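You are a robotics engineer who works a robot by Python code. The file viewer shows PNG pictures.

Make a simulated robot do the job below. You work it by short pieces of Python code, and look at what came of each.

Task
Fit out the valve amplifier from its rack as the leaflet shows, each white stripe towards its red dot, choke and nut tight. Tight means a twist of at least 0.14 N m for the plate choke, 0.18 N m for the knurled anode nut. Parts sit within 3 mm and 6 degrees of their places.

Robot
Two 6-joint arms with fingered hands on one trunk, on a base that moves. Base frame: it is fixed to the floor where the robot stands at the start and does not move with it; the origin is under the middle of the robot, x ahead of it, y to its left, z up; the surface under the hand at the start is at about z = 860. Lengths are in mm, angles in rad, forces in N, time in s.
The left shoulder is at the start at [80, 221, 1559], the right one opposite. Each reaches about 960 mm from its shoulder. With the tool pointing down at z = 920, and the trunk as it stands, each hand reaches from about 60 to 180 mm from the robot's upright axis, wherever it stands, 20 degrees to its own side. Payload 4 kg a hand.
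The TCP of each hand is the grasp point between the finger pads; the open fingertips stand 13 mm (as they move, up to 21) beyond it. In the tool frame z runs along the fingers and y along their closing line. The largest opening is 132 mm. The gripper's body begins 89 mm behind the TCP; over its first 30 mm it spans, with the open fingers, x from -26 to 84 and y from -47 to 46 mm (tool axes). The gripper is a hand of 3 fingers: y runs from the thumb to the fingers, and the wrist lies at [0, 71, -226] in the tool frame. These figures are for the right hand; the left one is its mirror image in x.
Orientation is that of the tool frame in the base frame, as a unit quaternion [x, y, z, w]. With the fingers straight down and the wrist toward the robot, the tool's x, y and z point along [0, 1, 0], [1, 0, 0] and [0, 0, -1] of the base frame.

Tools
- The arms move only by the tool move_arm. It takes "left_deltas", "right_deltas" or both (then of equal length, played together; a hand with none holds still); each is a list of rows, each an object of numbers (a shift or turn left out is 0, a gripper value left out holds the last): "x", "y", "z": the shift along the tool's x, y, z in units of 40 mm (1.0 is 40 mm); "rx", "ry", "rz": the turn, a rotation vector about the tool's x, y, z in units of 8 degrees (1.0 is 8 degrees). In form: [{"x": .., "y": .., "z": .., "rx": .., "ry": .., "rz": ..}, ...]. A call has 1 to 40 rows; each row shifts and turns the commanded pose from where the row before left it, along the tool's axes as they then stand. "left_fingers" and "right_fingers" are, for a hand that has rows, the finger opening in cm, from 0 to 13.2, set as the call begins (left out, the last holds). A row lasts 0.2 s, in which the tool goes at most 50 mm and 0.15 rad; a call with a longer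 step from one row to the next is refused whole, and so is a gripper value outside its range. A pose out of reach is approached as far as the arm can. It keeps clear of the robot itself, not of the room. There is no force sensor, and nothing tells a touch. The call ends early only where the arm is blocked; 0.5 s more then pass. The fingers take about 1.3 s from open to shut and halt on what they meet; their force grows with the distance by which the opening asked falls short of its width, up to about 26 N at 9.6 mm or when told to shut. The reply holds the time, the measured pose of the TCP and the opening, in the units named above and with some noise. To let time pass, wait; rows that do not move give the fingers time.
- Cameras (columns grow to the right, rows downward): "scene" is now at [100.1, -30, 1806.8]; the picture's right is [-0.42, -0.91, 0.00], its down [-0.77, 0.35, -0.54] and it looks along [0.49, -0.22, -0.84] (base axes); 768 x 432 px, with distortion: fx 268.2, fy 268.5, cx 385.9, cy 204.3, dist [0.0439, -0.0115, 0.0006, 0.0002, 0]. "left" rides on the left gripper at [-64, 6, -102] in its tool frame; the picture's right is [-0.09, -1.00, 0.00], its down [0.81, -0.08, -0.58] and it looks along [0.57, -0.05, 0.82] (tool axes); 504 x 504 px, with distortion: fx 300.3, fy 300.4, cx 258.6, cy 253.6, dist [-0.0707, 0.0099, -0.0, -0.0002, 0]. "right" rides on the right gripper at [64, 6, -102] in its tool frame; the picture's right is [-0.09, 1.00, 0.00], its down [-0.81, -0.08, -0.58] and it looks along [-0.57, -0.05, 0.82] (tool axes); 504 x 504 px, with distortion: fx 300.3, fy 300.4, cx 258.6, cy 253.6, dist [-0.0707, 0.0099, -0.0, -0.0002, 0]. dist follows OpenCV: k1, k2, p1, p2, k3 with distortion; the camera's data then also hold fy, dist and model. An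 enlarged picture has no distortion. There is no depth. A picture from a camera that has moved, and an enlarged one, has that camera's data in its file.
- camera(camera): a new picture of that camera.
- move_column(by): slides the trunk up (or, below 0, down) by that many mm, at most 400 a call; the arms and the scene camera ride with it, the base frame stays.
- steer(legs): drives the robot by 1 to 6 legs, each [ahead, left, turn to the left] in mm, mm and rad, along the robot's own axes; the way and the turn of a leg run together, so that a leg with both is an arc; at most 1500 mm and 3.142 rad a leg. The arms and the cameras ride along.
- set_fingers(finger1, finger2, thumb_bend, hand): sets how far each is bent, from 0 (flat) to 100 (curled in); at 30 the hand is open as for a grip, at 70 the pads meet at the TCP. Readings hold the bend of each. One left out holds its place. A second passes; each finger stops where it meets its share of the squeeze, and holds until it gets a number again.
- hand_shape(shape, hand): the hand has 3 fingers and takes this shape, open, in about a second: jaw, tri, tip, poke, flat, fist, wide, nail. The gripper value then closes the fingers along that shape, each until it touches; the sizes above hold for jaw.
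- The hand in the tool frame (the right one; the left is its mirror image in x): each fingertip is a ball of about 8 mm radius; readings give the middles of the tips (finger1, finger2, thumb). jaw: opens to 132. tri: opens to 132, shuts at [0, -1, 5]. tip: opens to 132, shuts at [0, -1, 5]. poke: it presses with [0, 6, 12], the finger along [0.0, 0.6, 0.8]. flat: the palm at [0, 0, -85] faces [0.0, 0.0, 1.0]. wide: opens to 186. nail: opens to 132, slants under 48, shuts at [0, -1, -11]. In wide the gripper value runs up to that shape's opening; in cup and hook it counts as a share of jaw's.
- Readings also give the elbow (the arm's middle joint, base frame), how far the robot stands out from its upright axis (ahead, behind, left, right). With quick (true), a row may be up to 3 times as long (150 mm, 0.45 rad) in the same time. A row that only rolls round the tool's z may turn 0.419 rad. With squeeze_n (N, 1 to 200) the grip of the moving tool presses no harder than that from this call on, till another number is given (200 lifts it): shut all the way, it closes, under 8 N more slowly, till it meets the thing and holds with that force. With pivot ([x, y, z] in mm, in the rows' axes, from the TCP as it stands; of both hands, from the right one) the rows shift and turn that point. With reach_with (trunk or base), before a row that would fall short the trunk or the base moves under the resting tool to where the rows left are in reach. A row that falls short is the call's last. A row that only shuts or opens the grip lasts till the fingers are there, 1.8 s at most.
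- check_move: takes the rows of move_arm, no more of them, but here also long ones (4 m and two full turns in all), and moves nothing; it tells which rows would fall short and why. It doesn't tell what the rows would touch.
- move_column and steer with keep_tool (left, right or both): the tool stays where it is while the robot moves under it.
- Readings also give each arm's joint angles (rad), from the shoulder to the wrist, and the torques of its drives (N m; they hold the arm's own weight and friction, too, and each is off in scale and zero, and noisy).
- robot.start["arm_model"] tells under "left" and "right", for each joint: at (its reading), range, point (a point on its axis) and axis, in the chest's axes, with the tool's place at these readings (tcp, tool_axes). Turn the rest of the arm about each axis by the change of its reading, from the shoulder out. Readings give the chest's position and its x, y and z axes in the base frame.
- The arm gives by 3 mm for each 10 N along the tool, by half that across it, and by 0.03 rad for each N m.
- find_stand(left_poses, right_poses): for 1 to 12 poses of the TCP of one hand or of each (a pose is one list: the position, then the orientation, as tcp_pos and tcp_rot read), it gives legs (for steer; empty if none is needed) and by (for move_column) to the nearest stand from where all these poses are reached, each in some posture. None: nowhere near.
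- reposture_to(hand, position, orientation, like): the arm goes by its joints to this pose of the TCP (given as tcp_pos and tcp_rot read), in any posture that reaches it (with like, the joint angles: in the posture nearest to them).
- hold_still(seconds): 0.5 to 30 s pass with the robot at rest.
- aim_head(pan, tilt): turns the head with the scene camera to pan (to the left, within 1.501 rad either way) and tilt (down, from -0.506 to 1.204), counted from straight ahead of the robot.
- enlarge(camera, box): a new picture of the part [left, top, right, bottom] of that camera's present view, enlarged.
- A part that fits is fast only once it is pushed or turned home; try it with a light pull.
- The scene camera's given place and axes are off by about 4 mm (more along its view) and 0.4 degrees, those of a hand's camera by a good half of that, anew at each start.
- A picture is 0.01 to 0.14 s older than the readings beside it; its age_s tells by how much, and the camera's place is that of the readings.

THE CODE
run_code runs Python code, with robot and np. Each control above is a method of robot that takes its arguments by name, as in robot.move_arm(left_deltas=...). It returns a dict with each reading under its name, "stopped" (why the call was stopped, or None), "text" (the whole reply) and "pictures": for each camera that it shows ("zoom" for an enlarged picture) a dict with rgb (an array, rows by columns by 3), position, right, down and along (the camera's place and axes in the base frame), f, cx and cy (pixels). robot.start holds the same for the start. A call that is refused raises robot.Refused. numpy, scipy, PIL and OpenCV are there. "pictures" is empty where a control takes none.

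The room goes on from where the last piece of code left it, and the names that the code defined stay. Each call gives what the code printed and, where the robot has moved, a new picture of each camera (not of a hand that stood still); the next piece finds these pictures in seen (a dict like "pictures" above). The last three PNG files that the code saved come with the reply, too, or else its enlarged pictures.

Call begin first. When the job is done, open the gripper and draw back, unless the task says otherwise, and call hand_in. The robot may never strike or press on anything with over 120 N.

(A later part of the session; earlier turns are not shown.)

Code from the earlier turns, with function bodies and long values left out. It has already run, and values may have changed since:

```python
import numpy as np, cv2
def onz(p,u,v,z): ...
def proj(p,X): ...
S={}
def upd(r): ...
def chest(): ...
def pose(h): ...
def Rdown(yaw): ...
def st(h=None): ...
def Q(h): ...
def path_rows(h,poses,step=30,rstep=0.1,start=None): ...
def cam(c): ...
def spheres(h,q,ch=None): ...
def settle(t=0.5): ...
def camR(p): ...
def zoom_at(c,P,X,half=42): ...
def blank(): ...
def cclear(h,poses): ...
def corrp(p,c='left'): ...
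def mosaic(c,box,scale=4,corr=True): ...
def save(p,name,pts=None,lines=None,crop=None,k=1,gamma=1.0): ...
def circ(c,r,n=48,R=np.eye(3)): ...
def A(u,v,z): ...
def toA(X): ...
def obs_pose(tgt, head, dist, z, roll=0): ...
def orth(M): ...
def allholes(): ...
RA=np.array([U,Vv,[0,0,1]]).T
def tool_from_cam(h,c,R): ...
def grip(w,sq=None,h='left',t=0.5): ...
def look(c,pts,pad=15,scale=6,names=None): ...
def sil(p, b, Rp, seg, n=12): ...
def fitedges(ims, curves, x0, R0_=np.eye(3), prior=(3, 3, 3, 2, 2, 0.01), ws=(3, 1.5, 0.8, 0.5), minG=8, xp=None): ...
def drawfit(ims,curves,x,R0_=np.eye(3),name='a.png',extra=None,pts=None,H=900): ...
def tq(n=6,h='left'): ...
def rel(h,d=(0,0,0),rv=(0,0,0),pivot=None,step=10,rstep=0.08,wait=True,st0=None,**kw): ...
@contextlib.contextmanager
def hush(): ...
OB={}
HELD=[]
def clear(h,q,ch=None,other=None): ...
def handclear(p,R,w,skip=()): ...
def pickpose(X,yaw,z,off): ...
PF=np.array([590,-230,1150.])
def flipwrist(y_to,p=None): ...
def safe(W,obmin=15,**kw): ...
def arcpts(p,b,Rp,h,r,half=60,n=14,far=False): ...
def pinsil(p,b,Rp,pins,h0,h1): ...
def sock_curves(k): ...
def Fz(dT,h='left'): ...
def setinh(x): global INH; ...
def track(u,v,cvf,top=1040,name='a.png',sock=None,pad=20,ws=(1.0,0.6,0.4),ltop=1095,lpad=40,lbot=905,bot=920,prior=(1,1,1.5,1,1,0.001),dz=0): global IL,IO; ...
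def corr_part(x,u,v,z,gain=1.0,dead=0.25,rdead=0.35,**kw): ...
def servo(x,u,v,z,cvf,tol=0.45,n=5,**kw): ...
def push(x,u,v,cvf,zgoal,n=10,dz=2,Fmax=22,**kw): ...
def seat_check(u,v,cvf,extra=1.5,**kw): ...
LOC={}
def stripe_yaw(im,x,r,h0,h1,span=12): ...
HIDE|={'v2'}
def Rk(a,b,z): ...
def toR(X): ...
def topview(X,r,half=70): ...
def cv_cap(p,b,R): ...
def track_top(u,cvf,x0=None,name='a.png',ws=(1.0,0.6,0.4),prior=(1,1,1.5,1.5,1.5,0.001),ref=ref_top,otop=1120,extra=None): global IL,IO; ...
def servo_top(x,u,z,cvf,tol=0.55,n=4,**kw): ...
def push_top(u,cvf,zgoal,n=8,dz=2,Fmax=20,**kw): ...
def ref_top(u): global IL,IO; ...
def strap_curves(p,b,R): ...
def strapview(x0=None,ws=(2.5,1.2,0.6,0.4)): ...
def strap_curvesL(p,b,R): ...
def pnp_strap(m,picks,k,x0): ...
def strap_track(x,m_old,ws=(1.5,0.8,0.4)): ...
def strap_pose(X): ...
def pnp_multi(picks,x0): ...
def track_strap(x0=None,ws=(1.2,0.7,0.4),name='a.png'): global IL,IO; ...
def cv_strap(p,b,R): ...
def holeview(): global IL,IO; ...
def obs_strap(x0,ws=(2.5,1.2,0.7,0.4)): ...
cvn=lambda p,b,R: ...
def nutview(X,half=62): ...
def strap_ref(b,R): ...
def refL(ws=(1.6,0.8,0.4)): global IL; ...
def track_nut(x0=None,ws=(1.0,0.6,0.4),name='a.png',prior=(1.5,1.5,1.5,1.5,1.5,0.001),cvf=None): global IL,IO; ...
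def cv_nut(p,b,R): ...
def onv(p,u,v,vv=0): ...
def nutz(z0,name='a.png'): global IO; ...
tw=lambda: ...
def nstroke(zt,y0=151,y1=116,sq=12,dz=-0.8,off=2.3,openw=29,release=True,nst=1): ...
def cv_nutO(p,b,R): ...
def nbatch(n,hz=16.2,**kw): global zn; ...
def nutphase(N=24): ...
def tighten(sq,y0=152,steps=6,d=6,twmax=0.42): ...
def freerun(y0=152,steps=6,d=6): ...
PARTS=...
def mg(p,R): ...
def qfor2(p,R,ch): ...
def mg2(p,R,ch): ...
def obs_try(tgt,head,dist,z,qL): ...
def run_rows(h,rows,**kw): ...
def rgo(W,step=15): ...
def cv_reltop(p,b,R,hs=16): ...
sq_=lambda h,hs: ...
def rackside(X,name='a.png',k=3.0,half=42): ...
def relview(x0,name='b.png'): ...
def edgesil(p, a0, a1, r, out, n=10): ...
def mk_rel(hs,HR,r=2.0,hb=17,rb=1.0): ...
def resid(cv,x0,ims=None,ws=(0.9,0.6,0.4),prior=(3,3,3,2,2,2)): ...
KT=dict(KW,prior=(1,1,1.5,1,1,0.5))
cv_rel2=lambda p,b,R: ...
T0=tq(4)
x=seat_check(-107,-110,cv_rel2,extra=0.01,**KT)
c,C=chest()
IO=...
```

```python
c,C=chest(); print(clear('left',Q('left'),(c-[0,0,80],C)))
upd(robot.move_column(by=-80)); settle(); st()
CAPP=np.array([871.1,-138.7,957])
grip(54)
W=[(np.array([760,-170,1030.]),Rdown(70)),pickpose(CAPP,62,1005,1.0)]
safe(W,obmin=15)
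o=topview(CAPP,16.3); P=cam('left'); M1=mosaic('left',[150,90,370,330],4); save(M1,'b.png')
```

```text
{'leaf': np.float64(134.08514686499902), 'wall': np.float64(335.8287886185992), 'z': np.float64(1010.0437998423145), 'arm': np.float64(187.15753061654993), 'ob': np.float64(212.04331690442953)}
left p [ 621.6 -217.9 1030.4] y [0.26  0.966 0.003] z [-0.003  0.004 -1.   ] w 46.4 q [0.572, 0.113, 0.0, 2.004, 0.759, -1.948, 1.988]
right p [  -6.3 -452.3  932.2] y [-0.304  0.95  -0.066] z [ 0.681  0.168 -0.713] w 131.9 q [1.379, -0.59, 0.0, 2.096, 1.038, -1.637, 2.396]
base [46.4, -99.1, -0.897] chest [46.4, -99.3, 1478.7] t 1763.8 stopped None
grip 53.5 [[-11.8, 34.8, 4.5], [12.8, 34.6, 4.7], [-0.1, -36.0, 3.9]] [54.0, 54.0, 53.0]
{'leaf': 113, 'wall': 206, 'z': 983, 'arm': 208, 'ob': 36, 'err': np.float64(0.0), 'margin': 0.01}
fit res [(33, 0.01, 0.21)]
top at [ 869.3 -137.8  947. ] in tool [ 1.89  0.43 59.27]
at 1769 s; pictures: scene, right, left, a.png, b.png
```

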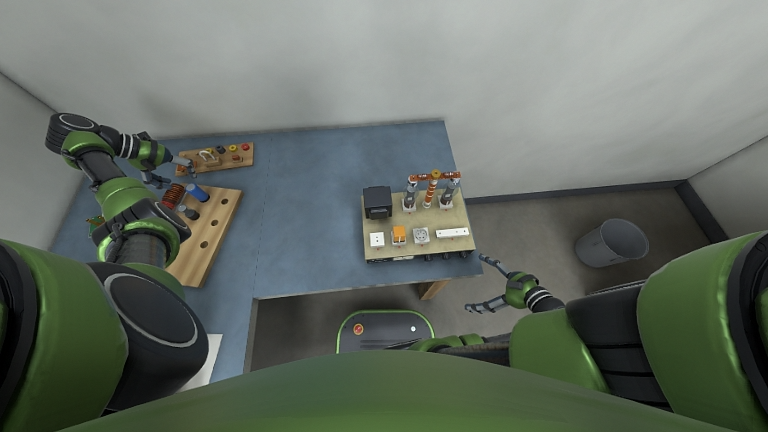

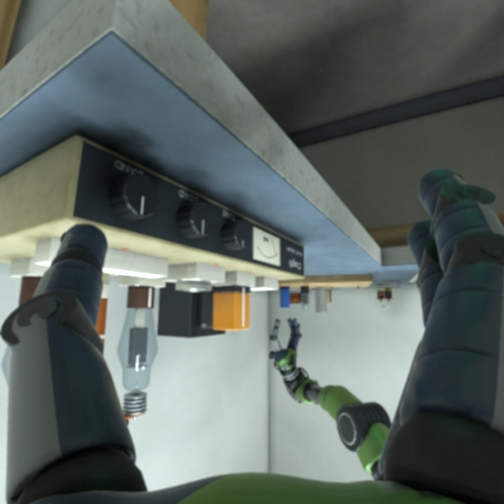

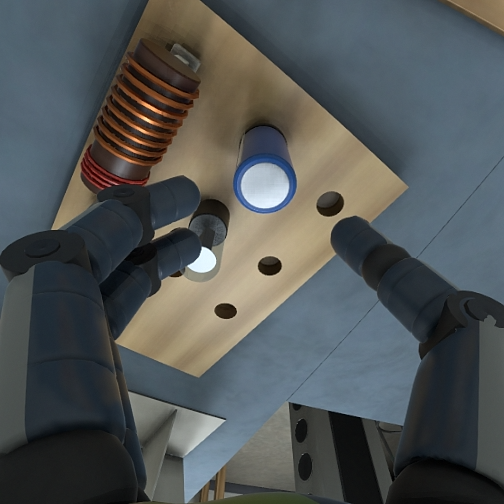

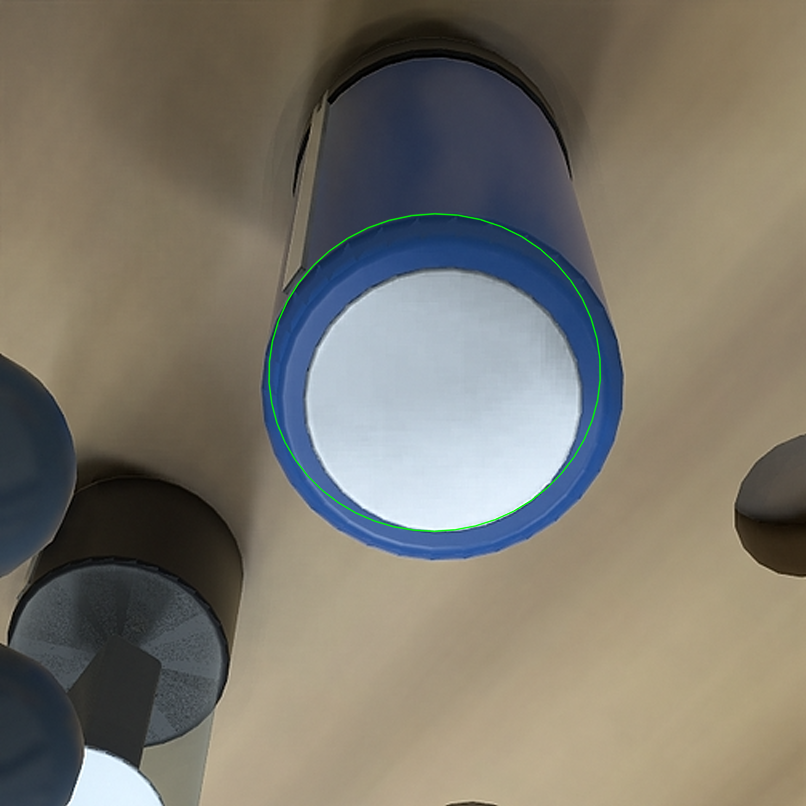

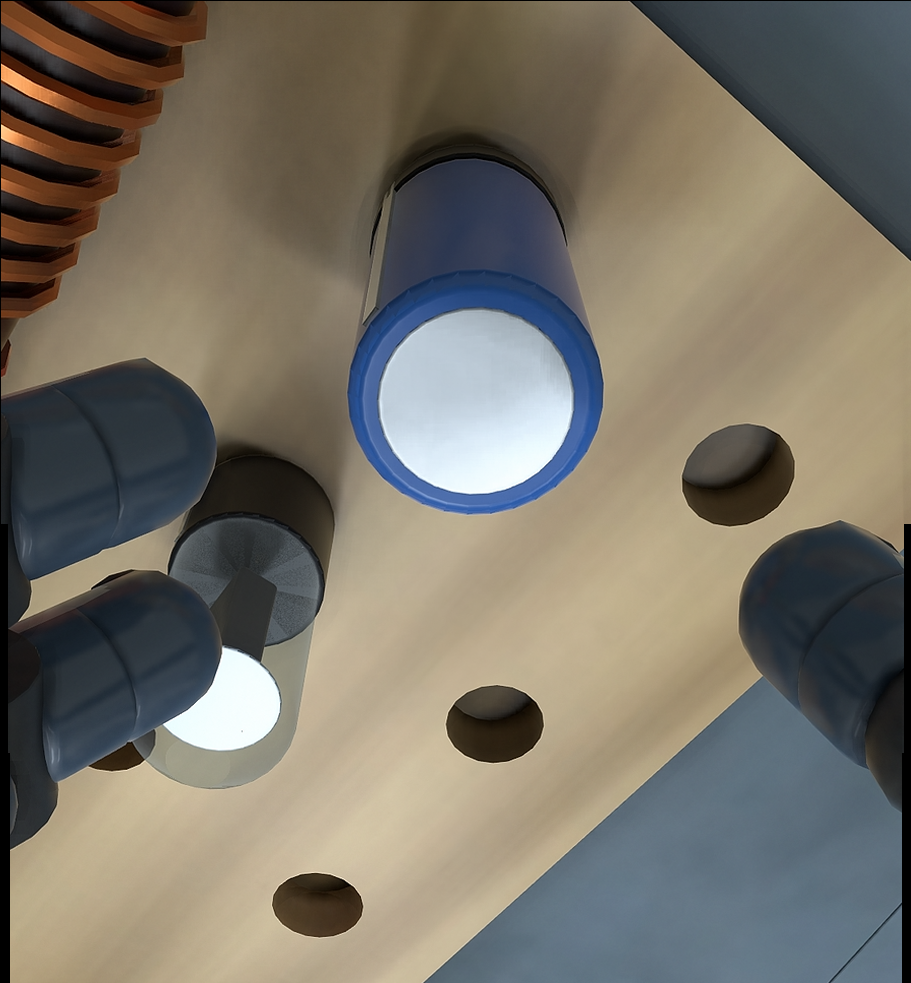

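```python
for a,b in (((379,400),(574,397)),((348,392),(604,390))):
    p,q=onz(M1,*a,957),onz(M1,*b,957); print(np.linalg.norm(p-q).round(2),((p+q)/2).round(1))
print(((onz(M1,476,308,957)+onz(M1,476,494,957))/2).round(1))
def capview(X,name='a.png',zp=1.5):
    P=cam('left'); z=corrp(zoom_at('left',P,X,75)); z['cam']='left'
    cv=lambda p,b,R:[circ(b,13,40)[:-1],arcpts(p,b,R,-1.0,16.7,40,16,far=True)]
    with hush(): x=fitedges([z],cv,np.r_[X,0,0,0],prior=(3,3,zp,.001,.001,.001),ws=(1.8,1.0,0.6,0.4))
    p,R=tool_from_cam('left',z['position'],orth(camR(z))); o=R.T@(x[:3]-p); print('top at',x[:3].round(1),'in tool',o.round(2))
    save(z,name,k=1.5,lines=cv(z,x[:3],np.eye(3))); return o,x[:3]
X=(onz(M1,476,308,957)+onz(M1,476,494,957))/2
o,X=capview(X,'b.png')
R=pose('left')[1]
rel('left',R@[o[0],o[1]-1.2,0]+[0,0,-25],step=8)
o,X=capview(X)
```

```text
25.59 [ 871.3 -139.4  957. ]
33.47 [ 872.2 -139.8  957. ]
[ 870.4 -139.   957. ]
top at [ 869.4 -138.6  954.4] in tool [ 1.41 -0.26 51.88]
top at [ 869.8 -139.5  954.2] in tool [-0.24  1.06 27.5 ]
at 1770 s; pictures: scene, left, b.png, a.png
```

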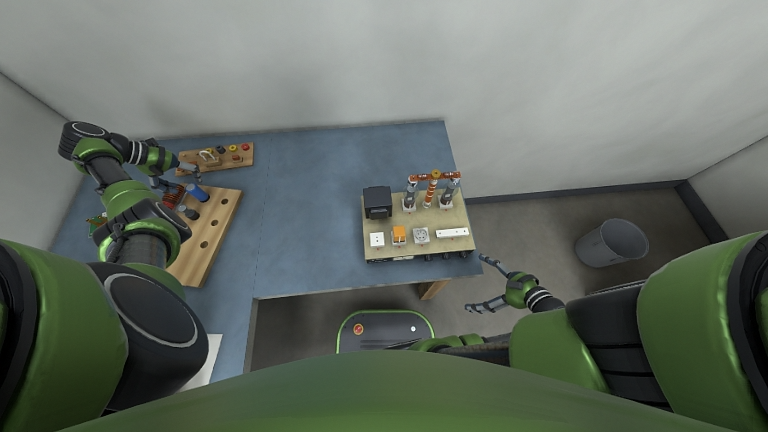

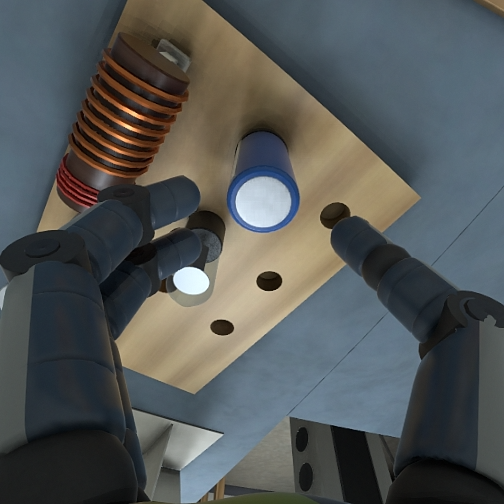

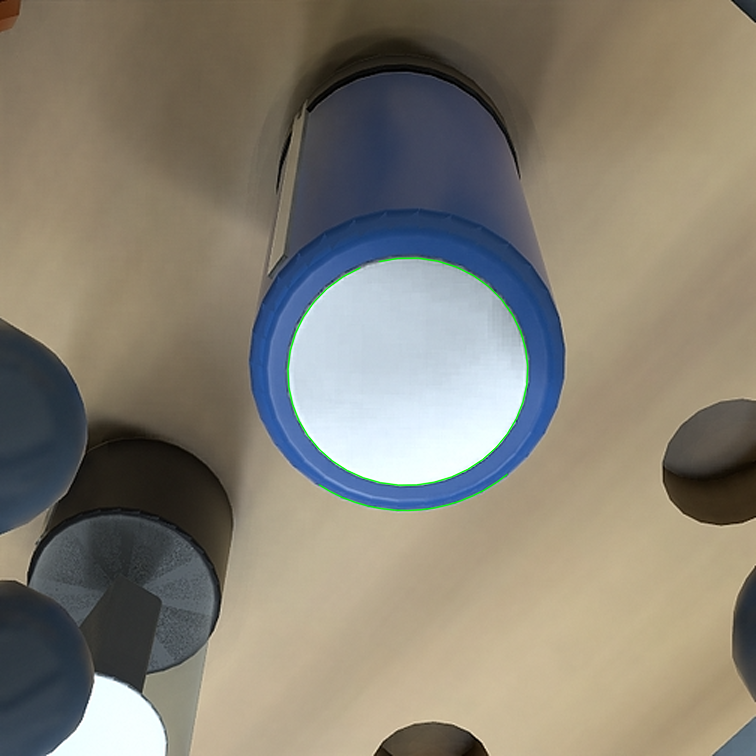

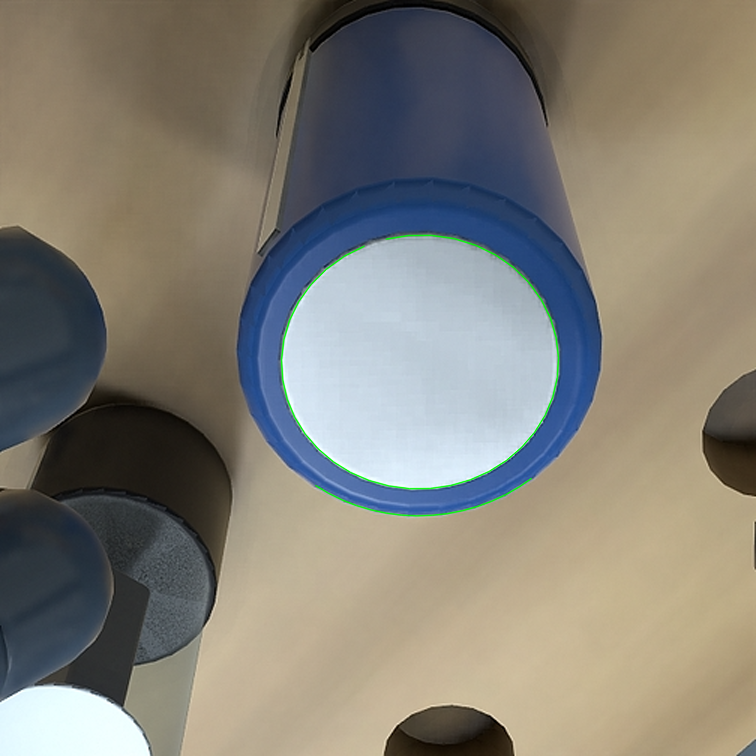

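```python
grip(46); print(handclear(np.r_[X[:2],947],Rdown(62),46,skip=('recap',)))
rel('left',R@[o[0],o[1]-1.2,0]+[0,0,-20],step=6)
o,X=capview(X)
rel('left',R@[o[0]*0.7,(o[1]-1.2)*0.7,0]+[0,0,-(o[2]+7)],step=5)
o,X=capview(X,'b.png'); T0=tq(2)
grip(0,sq=5,t=1); grip(0,sq=18)
o,X=capview(X)
for i in range(4):
    rel('left',[0,0,4],step=2); print(Fz(tq(1)-T0).round(1),S['left_fingertips'])
o,X=capview(X+[0,0,16]); rackside(np.array([871,-139,930.]),'c.png')
```

```text
grip 45.7 [[-12.5, 30.8, 4.6], [12.0, 32.0, 4.8], [0.3, -31.7, 3.6]] [56.0, 56.0, 56.0]
[('rcoil2', 3.2), ('rcoil1', 15.6), ('rsmall', 23.5)]
top at [ 869.9 -138.9  953.7] in tool [0.32 0.84 6.46]
top at [ 868.7 -138.2  954. ] in tool [ 0.81  0.69 -7.49]
grip 26.9 [[-11.8, 21.9, 5.5], [11.9, 20.7, 5.3], [-0.1, -21.7, 3.5]] [61.0, 62.0, 62.0]
grip 26.9 [[-11.8, 21.9, 5.5], [11.9, 20.7, 5.3], [-0.2, -19.9, 2.5]] [62.0, 63.0, 62.0]
top at [ 870.9 -138.5  956.7] in tool [ 0.33  2.48 -8.62]
[ 0.4 -0.3  0.1] [[-11.8, 21.9, 5.5], [11.9, 20.7, 5.3], [-0.2, -19.9, 2.5]]
[ 0.1 -0.5  0.4] [[-11.8, 21.9, 5.5], [12.5, 19.3, 4.6], [0.5, -20.8, 3.6]]
[ 0.2 -0.4  0.9] [[-11.8, 21.9, 5.5], [12.5, 19.3, 4.6], [0.5, -20.8, 3.6]]
[ 0.3 -0.5  0.8] [[-11.8, 21.9, 5.5], [12.5, 19.3, 4.6], [0.5, -20.8, 3.6]]
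top at [ 869.7 -137.8  971.9] in tool [ 0.25  2.03 -8.71]
at 1788 s; pictures: scene, left, b.png, a.png, c.png
```

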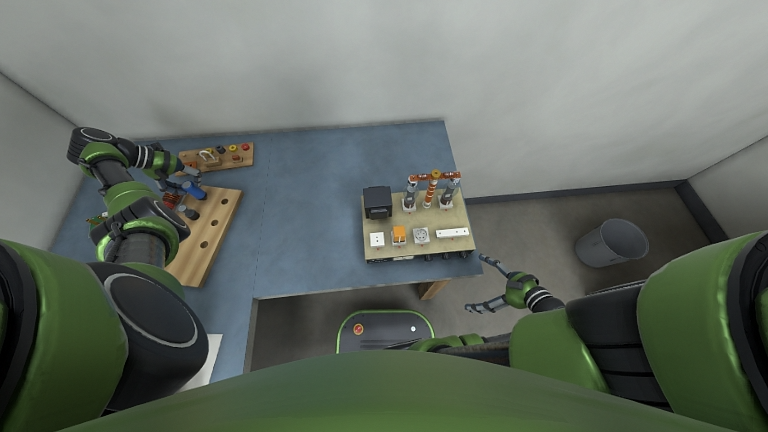

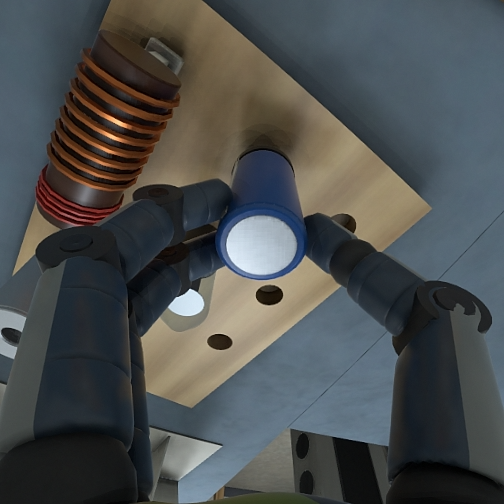

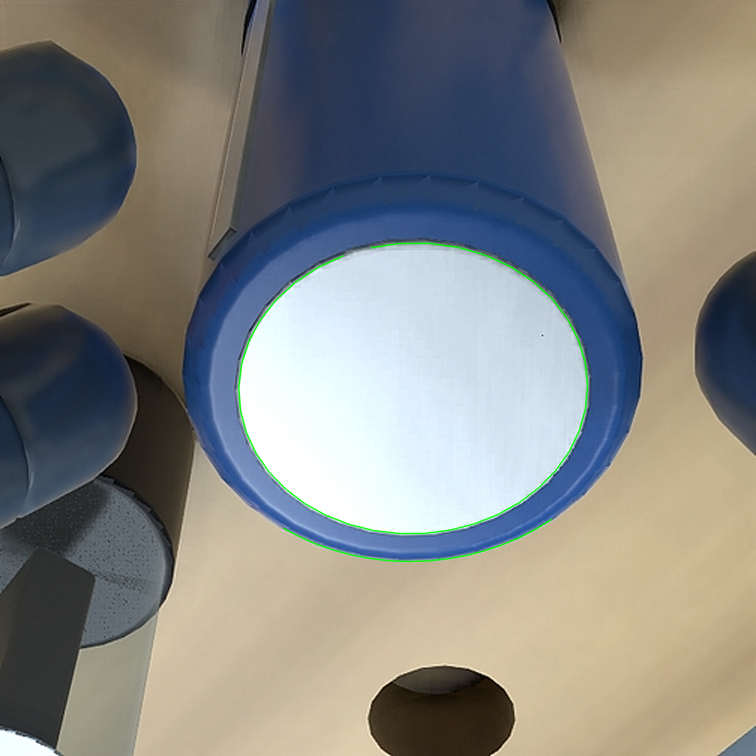

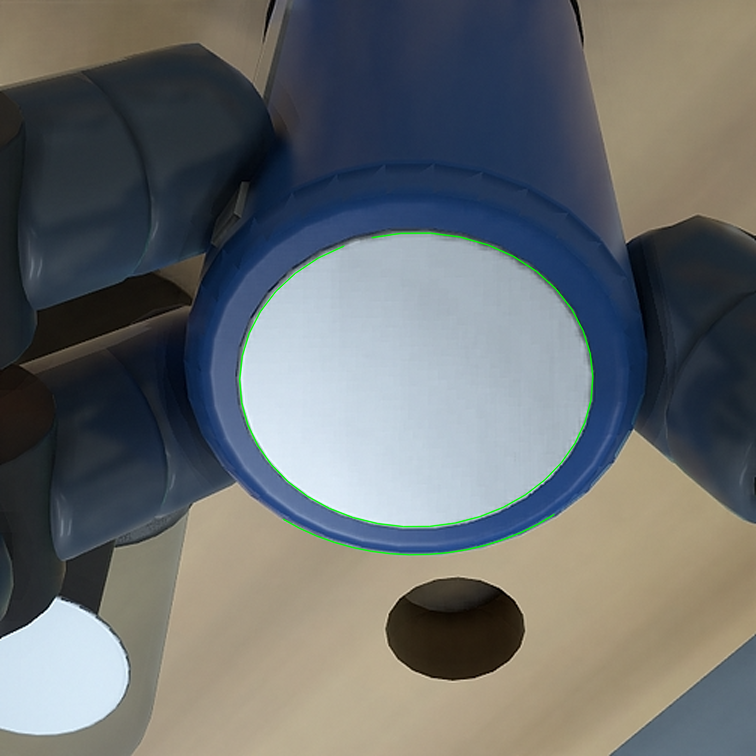

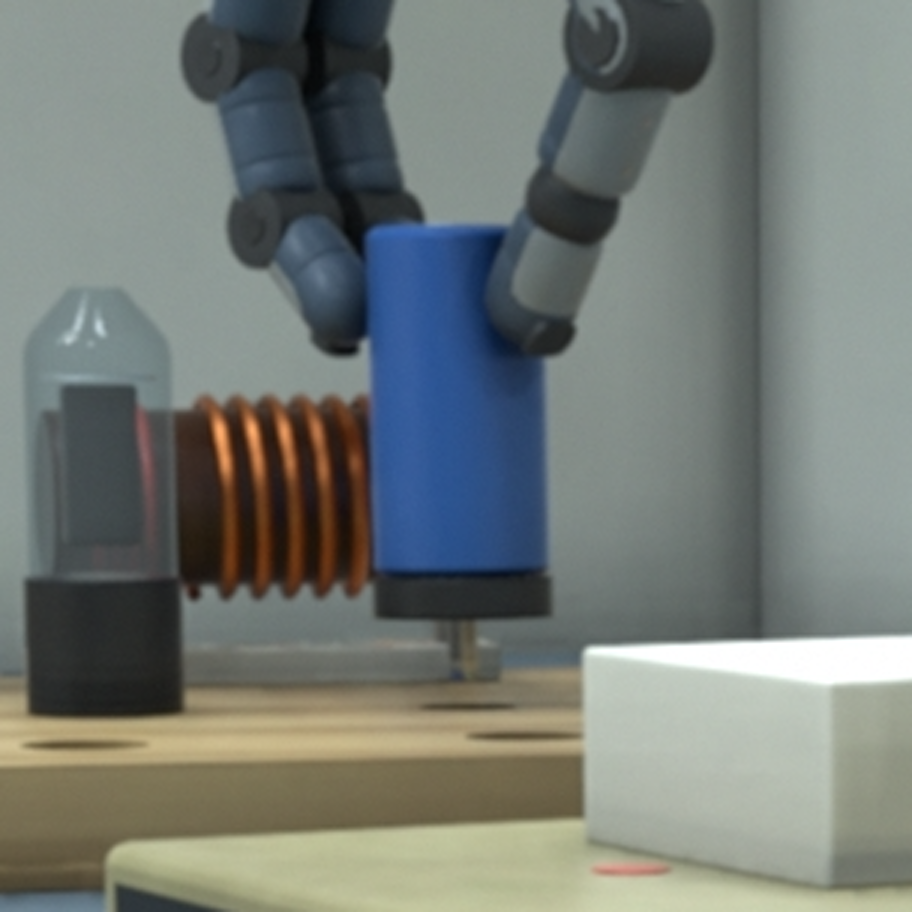

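```python
del OB['recap']
HELD[:]=[(0,2,5,18),(0,2,30,18),(0,2,52,18),(0,2,68,10)]
rel('left',[0,0,22],step=8)
safe([(np.array([760,-185,1000.]),Rdown(70)),(np.array([600,-228,1050.]),Rdown(85))],obmin=10)
upd(robot.move_column(by=80)); settle(); st()
safe([(PF,Rdown(85))]); flipwrist(212); print(S['left_fingertips'])
YC=165.5; pc=pickpose(A(-173,-110,0),YC,1030,2.0)
W=[(np.array([430,-290,1140.]),Rdown(180)),(pc[0]+[0,0,60],Rdown(160)),pc]
print(cclear('left',W))
```

```text
{'leaf': 117, 'wall': 224, 'z': 968, 'arm': 175, 'heldz': 912, 'ob': 38, 'err': np.float64(0.0), 'margin': 0.08}
left p [ 600.6 -227.7 1126.9] y [0.092 0.996 0.   ] z [ 0.01 -0.   -1.  ] w 27.4 q [0.524, 0.065, 0.0, 2.129, 0.7, -1.871, 2.176]
right p [  -6.4 -449.7 1010.6] y [-0.305  0.95  -0.064] z [ 0.681  0.17  -0.712] w 131.9 q [1.384, -0.592, 0.0, 2.103, 1.038, -1.644, 2.402]
base [46.4, -99.1, -0.897] chest [47.1, -100.4, 1556.6] t 1795.1 stopped None
{'leaf': 154, 'wall': 353, 'z': 1121, 'arm': 177, 'heldz': 1072, 'ob': 261, 'err': np.float64(0.0), 'margin': 0.09}
clear {'leaf': 154, 'wall': 237, 'z': 1121, 'arm': 163, 'heldz': 1072, 'ob': 232}
[[-12.4, 20.9, 4.3], [11.9, 18.4, 4.0], [-0.3, -20.8, 4.2]]
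{'leaf': 176, 'wall': 384, 'z': 1008, 'arm': 88, 'heldz': 952, 'ob': 26, 'err': np.float64(0.0), 'margin': 0.08}
at 1805 s; pictures: scene, right, left
```

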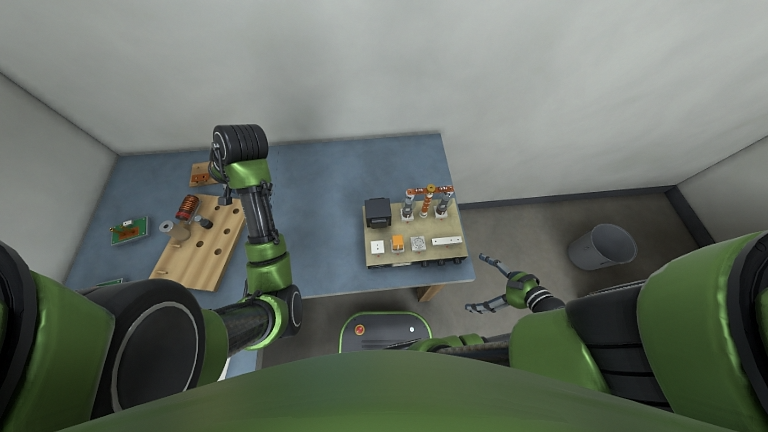

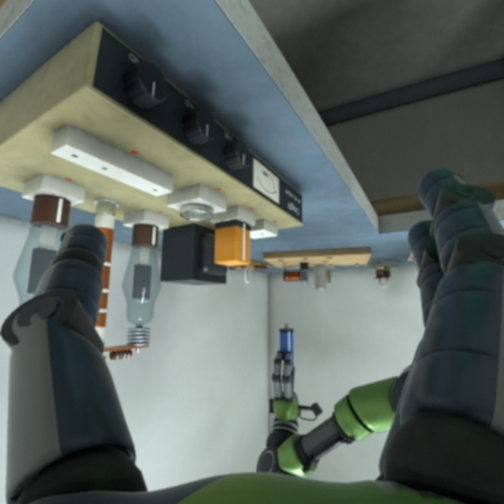

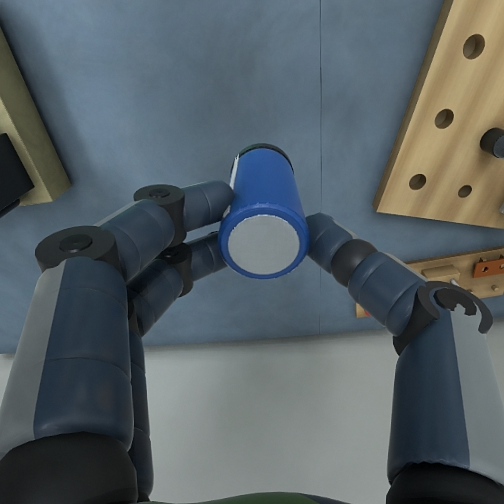

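```python
safe(W,obmin=15); st('left')
IO=look('right',[A(-173,-110,920),A(-173,-110,1045)],pad=22,scale=6); IL=look('left',[A(-173,-110,905),A(-173,-110,1045)],pad=56,scale=5)
save(IO,'a.png',pts=allholes(),k=1.3); save(IL,'b.png',pts=allholes())
```

```text
{'leaf': 176, 'wall': 384, 'z': 1008, 'arm': 88, 'heldz': 952, 'ob': 26, 'err': np.float64(0.0), 'margin': 0.08}
left p [ 298.6 -375.  1029.9] y [-0.967  0.254  0.   ] z [ 0.  0. -1.] w 26.9 q [-0.785, -0.103, 0.0, 2.007, -0.7, -1.737, -1.894]
base [46.4, -99.1, -0.897] chest [45.8, -100.5, 1557.0] t 1808.6 stopped None
locate right 11 ['cap', 'coil', 'd_cap', 'd_coil', 'd_relay', 'd_small', 'd_v1', 'd_v2'] err 0.16 [-0.4 -0.9 -0.2  1.2  1.8 -0.4]
locate left 3 ['d_cap', 'd_v1', 'd_v2'] err 0.02 [ 0.1 -0.1  0.6  0.1 -0.6  2.7]
at 1809 s; pictures: scene, left, a.png, b.png
```

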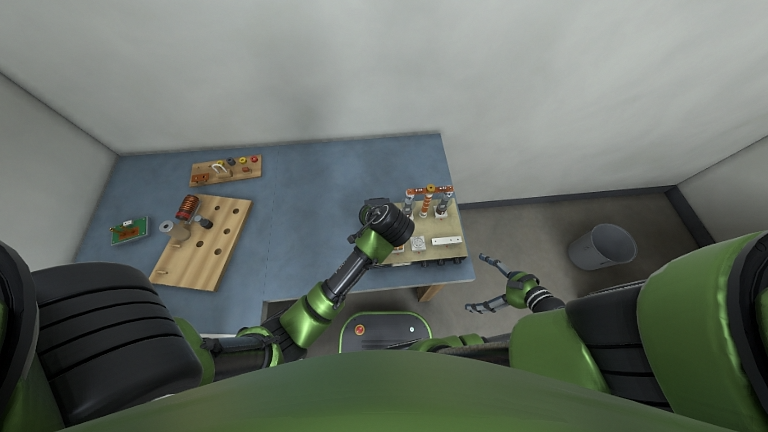

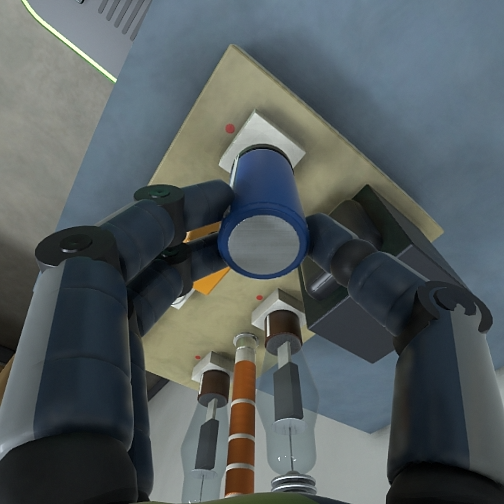

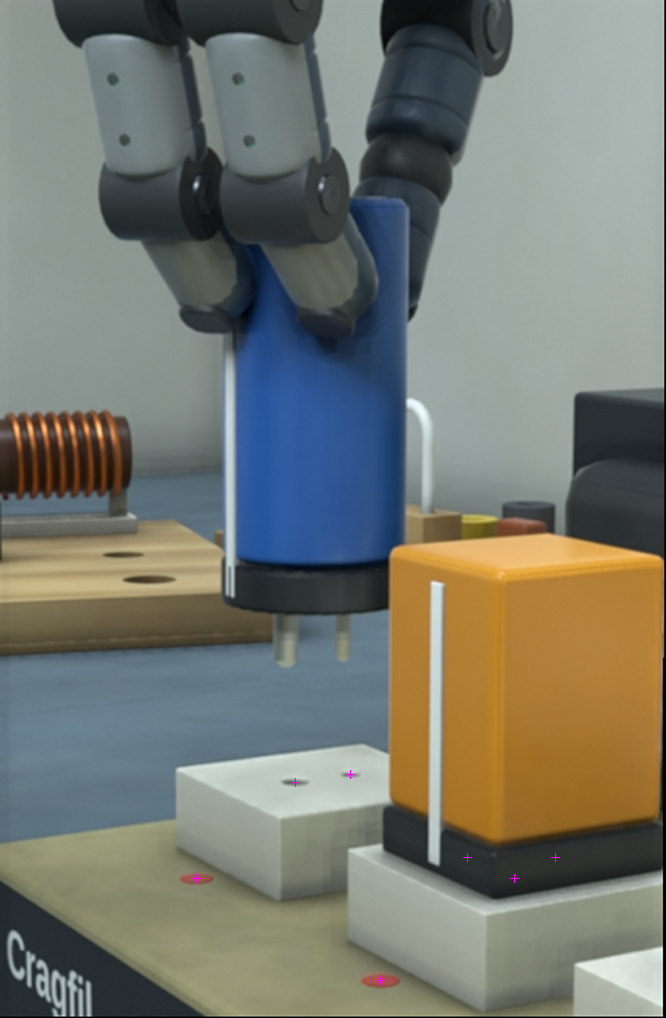

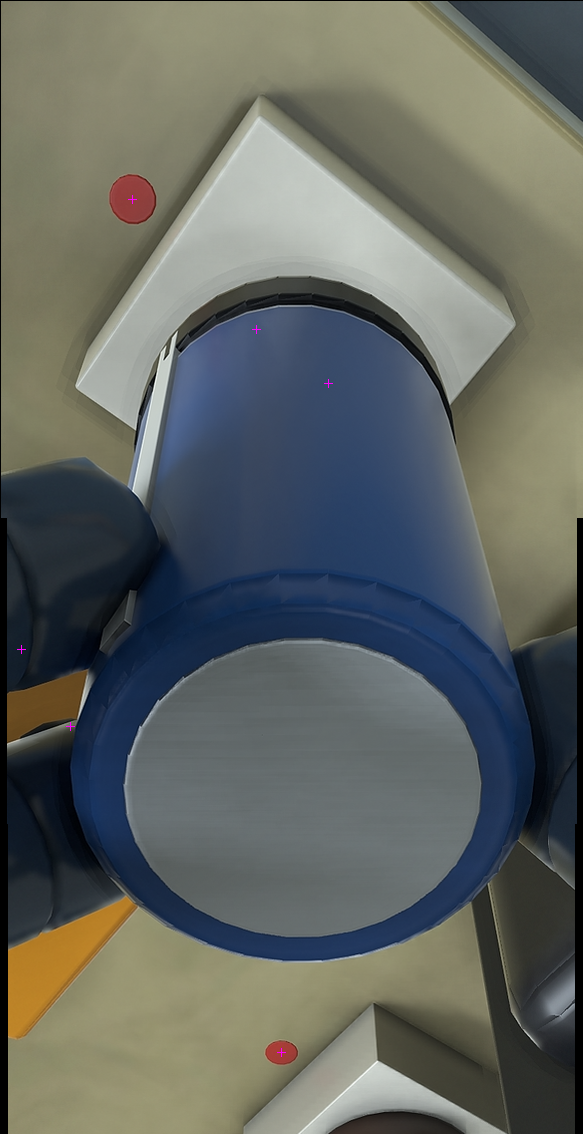

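```python
PINS=True
def mk_cap(H,rb=17.0,r=16.8):
    def cv(p,b,R):
        if p['cam']=='left':
            return [circ(b+H*R[:,2],13,40,R)[:-1],arcpts(p,b,R,H-1.0,16.7,35,14,far=True),arcpts(p,b,R,0.3,rb,42,20)]
        sl=sil(p,b,R,(12,42,r),10); sh=sil(p,b,R,(H-30,H-4,r),10); j=int(np.argmax([proj(p,s[0])[0] for s in sh]))
        a=arcpts(p,b,R,0.2,rb,70,25); a=a[np.argsort(proj(p,a)[:,0])][3:19]
        out=[sh[j][:5] if b[2]+H-30>990 else sh[j][6:],a,sil(p,b,R,(1.5,6,rb),4)[1-j]]
        if PINS: out+=pinsil(p,b,R,[(0,-6,2.25),(0,6,1.4)],-9,-5)
        return out
    return cv
def mk_cap(H,rb=17.0,r=16.8):
    def cv(p,b,R):
        if p['cam']=='left':
            return [circ(b+H*R[:,2],13,40,R)[:-1],arcpts(p,b,R,H-1.0,16.7,35,14,far=True),arcpts(p,b,R,0.3,rb,42,20)]
        sh=sil(p,b,R,(H-20,H-4,r),8); j=int(np.argmax([proj(p,s[0])[0] for s in sh]))
        a=arcpts(p,b,R,0.2,rb,70,25); a=a[np.argsort(proj(p,a)[:,0])][3:19]
        t=arcpts(p,b,R,H-0.5,16,60,25,far=True); t=t[np.argsort(proj(p,t)[:,0])][17:24]
        out=[sh[j],a,sil(p,b,R,(1.5,6,rb),4)[1-j],t]
        if PINS: out+=pinsil(p,b,R,[(0,-6,2.25),(0,6,1.4)],-9,-5)
        return out
    return cv
B=tool_from_cam('left',IL['c'],IL['R'])
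for H in (72,73,74):
    x0=np.r_[B[0]+B[1]@[0.25,2.0,-8.7+H],0,0,0]
    xx,e,L=resid(mk_cap(H),x0,ws=(2,1.2,0.6,0.4),prior=(3,3,3,2,2,0.001)); print(H,(toA(xx[:3])-[-173,-110,0]).round(2),xx[3:].round(2),round(e,3),L)
    if H==73: x=xx
drawfit([IO,IL],mk_cap(73),x,RA,extra=sock_curves('cap'),name='a.png',H=1000)
print(stripe_yaw(IL,x,17.4,15,40),stripe_yaw(IO,x,17.4,15,40))
```

```text
72 [ -2.18  -0.62 966.53] [ 1.04 -0.65 -0.  ] 0.255 [0.41, -0.11, -0.28, 0.11, 0.17, 0.29, -0.05, -0.18, -0.24, 0.14, -0.19]
73 [ -2.15  -0.79 966.42] [ 0.64 -0.4  -0.  ] 0.224 [0.1, -0.07, -0.4, 0.28, 0.11, 0.21, -0.18, -0.24, -0.08, -0.04, -0.14]
74 [ -2.07  -0.93 966.28] [ 0.34 -0.21 -0.  ] 0.267 [-0.24, 0.03, -0.46, 0.28, 0.09, 0.15, -0.22, -0.27, 0.03, -0.28, -0.07]
[-3.8  8.2] [-10.2   2.4]
at 1809 s; pictures: a.png
```

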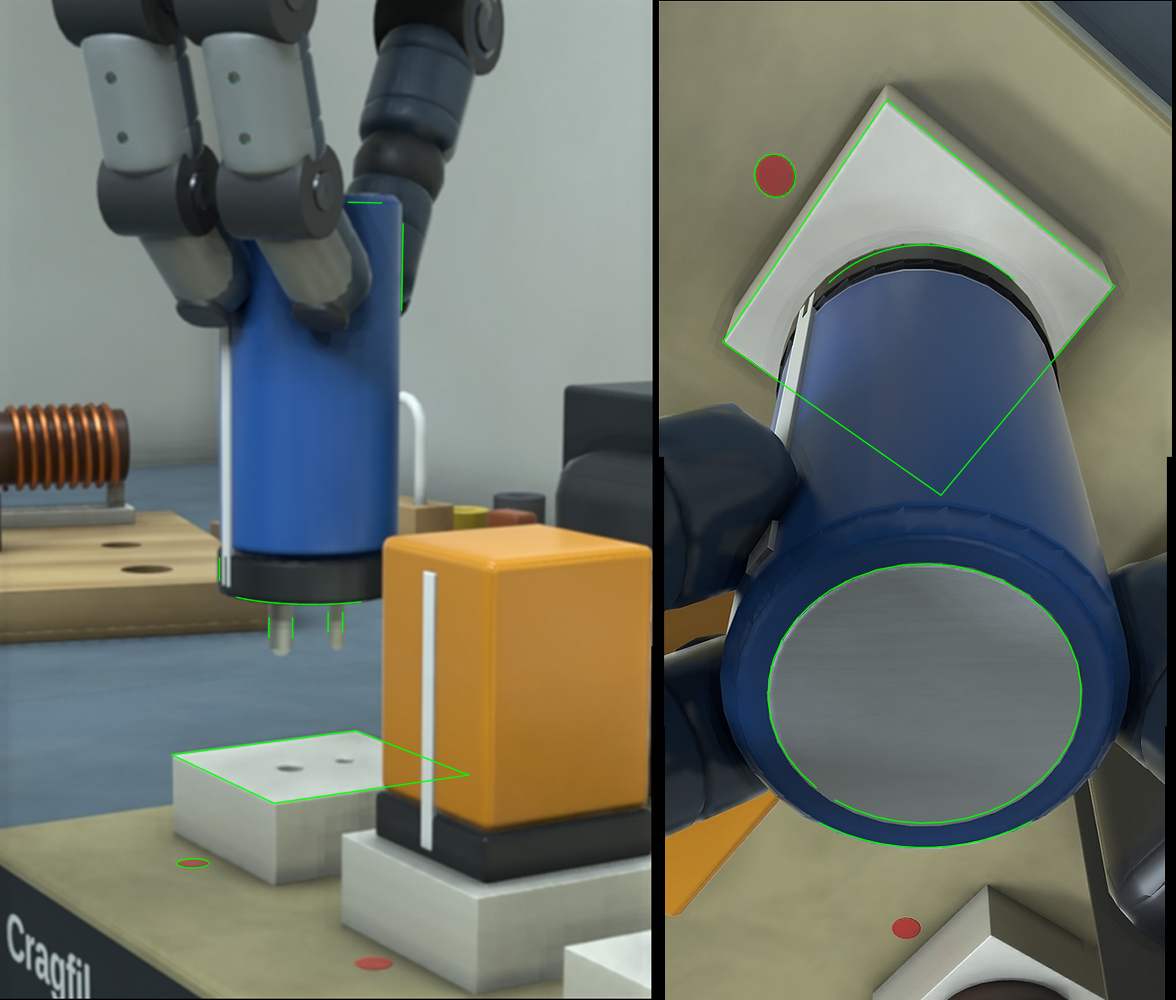

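```python
def mk_cap(H,rb=17.0,r=16.5,rd=12.8):
    def cv(p,b,R):
        if p['cam']=='left':
            return [circ(b+H*R[:,2],rd,40,R)[:-1],arcpts(p,b,R,0.3,rb,42,20),*[s for s in sil(p,b,R,(14,40,r),10) if proj(p,s[0])[0]>proj(p,b)[0]]]
        sh=sil(p,b,R,(H-20,H-4,r),8); j=int(np.argmax([proj(p,s[0])[0] for s in sh]))
        a=arcpts(p,b,R,0.2,rb,70,25); a=a[np.argsort(proj(p,a)[:,0])][3:19]
        out=[sh[j],a,sil(p,b,R,(1.5,6,rb),4)[1-j]]
        if PINS: out+=pinsil(p,b,R,[(0,-6,2.25),(0,6,1.4)],-9,-5)
        return out
    return cv
best_=None
for H,rd in ((74,12.8),(74,13),(74.5,12.8),(73.5,13)):
    for r in (16.5,16.8):
        xx,e,L=resid(mk_cap(H,r=r,rd=rd),x,ws=(0.9,0.6,0.4),prior=(3,3,3,2,2,0.001)); print(H,rd,r,(toA(xx[:3])-[-173,-110,0]).round(2),xx[3:].round(2),round(e,3),L)
        if best_ is None or e<best_[0]: best_=(e,H,rd,r,xx)
cv_cap2=mk_cap(best_[1],r=best_[3],rd=best_[2]); x=best_[4]; setinh(x)
KT=dict(top=1030,ltop=1045,lpad=56,pad=22,sock='cap',prior=(1,1,1.5,1,1,0.001))
corr_part(x,-173,-110,951); x=track(-173,-110,cv_cap2,**KT)
x=servo(x,-173,-110,946.5,cv_cap2,**KT); print(LOC)
```

```text
74 12.8 16.5 [ -2.15  -0.72 966.3 ] [ 0.27 -0.31 -0.  ] 0.237 [-0.4, -0.0, -0.36, 0.19, 0.29, -0.09, -0.13, -0.14, -0.1, 0.08]
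74 12.8 16.8 [ -1.98  -1.09 966.29] [ 0.4  -0.04 -0.  ] 0.222 [-0.23, -0.0, 0.22, 0.03, 0.04, -0.27, -0.31, -0.16, -0.08, 0.0]
74 13 16.5 [ -2.17  -0.72 966.26] [ 0.33 -0.36 -0.  ] 0.232 [-0.37, 0.05, -0.35, 0.21, 0.29, -0.09, -0.16, 0.02, -0.08, 0.09]
74 13 16.8 [ -1.99  -1.09 966.25] [ 0.45 -0.07 -0.  ] 0.216 [-0.18, 0.04, 0.22, 0.08, 0.03, -0.28, -0.32, 0.02, -0.06, 0.02]
74.5 12.8 16.5 [ -2.13  -0.8  966.28] [ 0.06 -0.25 -0.  ] 0.27 [-0.47, 0.01, -0.4, 0.17, 0.26, -0.12, -0.18, -0.06, -0.07, 0.1]
74.5 12.8 16.8 [ -1.96  -1.12 966.27] [ 0.16  0.01 -0.  ] 0.237 [-0.39, 0.02, 0.19, 0.1, 0.05, -0.27, -0.31, -0.07, -0.05, 0.01]
73.5 13 16.5 [ -2.19  -0.66 966.3 ] [ 0.54 -0.45 -0.  ] 0.206 [-0.22, 0.03, -0.32, 0.2, 0.3, -0.06, -0.13, -0.06, -0.09, 0.1]
73.5 13 16.8 [ -2.03  -1.04 966.32] [ 0.61 -0.16 -0.  ] 0.207 [-0.01, -0.02, -0.1, 0.03, 0.05, -0.27, -0.31, -0.05, -0.08, 0.01]
part [  0.55  -0.83 952.25] rot [-0.3   0.03  0.05] | vs predicted [ 0.01  0.04  0.24 -0.09  0.02]
part [  1.     0.81 946.93] rot [-0.22  0.08  0.03] | vs predicted [-0.03 -0.01 -0.1   0.04  0.01]
part [ -0.37   0.69 945.86] rot [-0.2   0.12  0.03] | vs predicted [-0.02  0.   -0.04  0.02  0.01]
part [ -0.37   0.78 945.89] rot [-0.24  0.09  0.03] | vs predicted [ 0.04 -0.03  0.01 -0.04 -0.03]
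part [ -0.33  -0.43 947.17] rot [-0.13  0.14  0.03] | vs predicted [-0.08  0.05 -0.15  0.09  0.06]
part [ -0.14  -0.64 946.34] rot [-0.3   0.14  0.02] | vs predicted [-0.    0.08  0.34 -0.08  0.04]
{'right': ['cap', 'coil', 'd_cap', 'd_coil', 'd_relay', 'd_small', 'd_v1', 'd_v2'], 'left': ['d_cap', 'd_v1', 'd_v2']}
at 1816 s; pictures: scene, left, a.png
```

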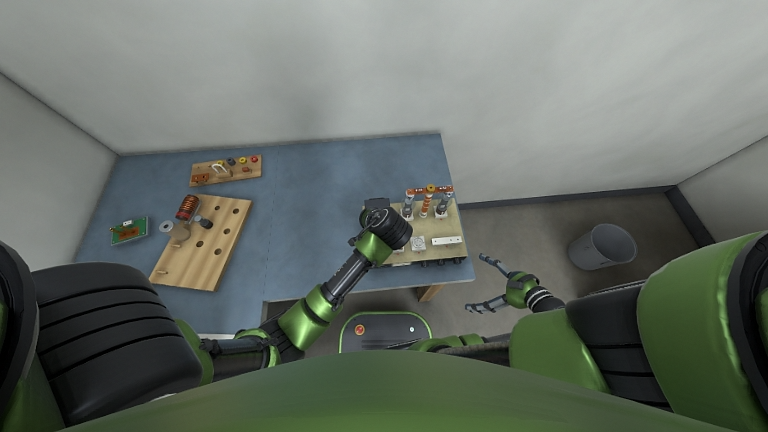

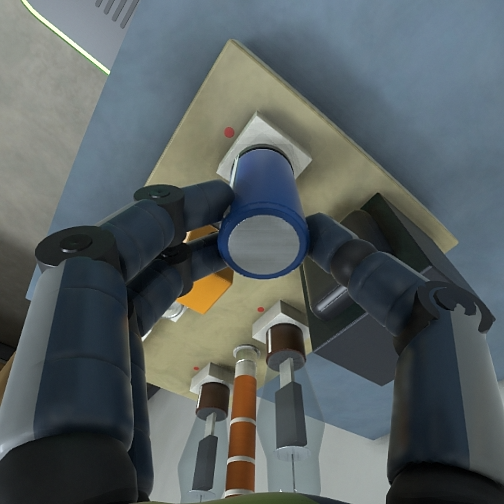

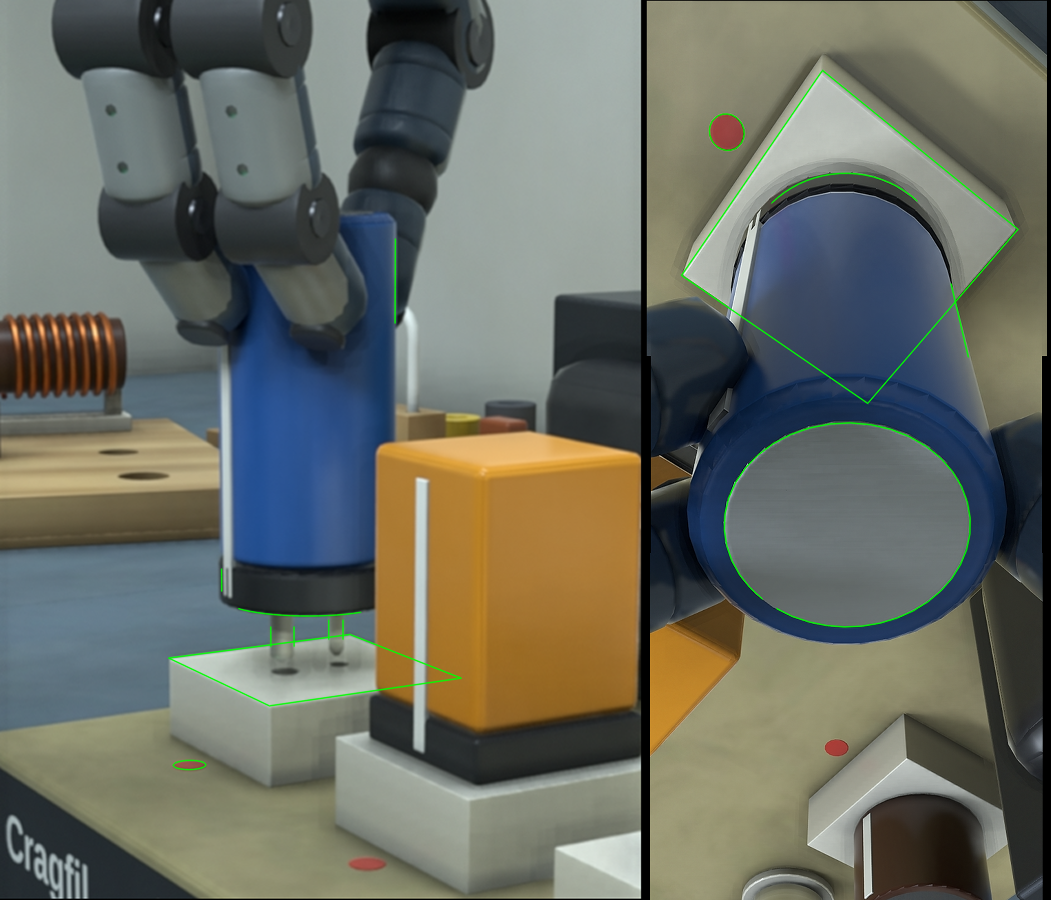

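```python
T0=tq(4); PINS=False
rel('left',RA@[0.1,0.45,0]+[0,0,-1.5],step=2); x=track(-173,-110,cv_cap2,**KT)
x=push(x,-173,-110,cv_cap2,939,n=5,dz=2,Fmax=8,**KT)
```

```text
part [  0.16   0.58 944.91] rot [-0.45  0.03  0.03] | vs predicted [ 0.23 -0.25 -0.07 -0.18 -0.17]
part [ -0.32   0.42 943.19] rot [-0.12 -0.59  0.05] | vs predicted [ 0.4   0.4  -0.09  0.32 -0.57]
   tcp z 1007.2 F [-0.3 -0.   0.2] None [[-12.4, 20.9, 4.3], [11.8, 19.0, 4.6], [-0.3, -20.8, 4.2]]
part [ -0.48   0.71 942.65] rot [-0.03 -1.02  0.14] | vs predicted [ 0.5   0.23  0.02  0.14 -0.45]
   tcp z 1006.3 F [-0.4 -0.3 -4.6] None [[-13.0, 20.7, 3.6], [11.8, 19.0, 4.6], [-0.3, -20.8, 4.2]]
part [ -0.6    0.81 941.5 ] rot [-0.35 -0.85  0.16] | vs predicted [-0.19 -0.28  0.1  -0.29  0.17]
   tcp z 1005.6 F [-0.3  0.  -5.2] None [[-13.0, 20.7, 3.6], [11.8, 19.0, 4.6], [-0.3, -20.8, 4.2]]
part [ -0.4    0.73 939.18] rot [-0.17 -0.92  0.18] | vs predicted [ 0.03  0.16 -0.02  0.15 -0.07]
   tcp z 1002.5 F [-0.4 -0.1 -5.3] None [[-13.0, 20.7, 3.6], [11.8, 19.0, 4.6], [-0.3, -20.8, 4.2]]
part [ -0.46   0.77 939.09] rot [ 0.01 -1.03  0.24] | vs predicted [ 0.01  0.2   0.12  0.21 -0.09]
   tcp z 1002.2 F [-0.  -0.1 -8.1] None [[-13.0, 20.7, 3.6], [11.8, 19.0, 4.6], [-0.3, -20.8, 4.2]]
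at 1835 s; pictures: scene, left, a.png
```

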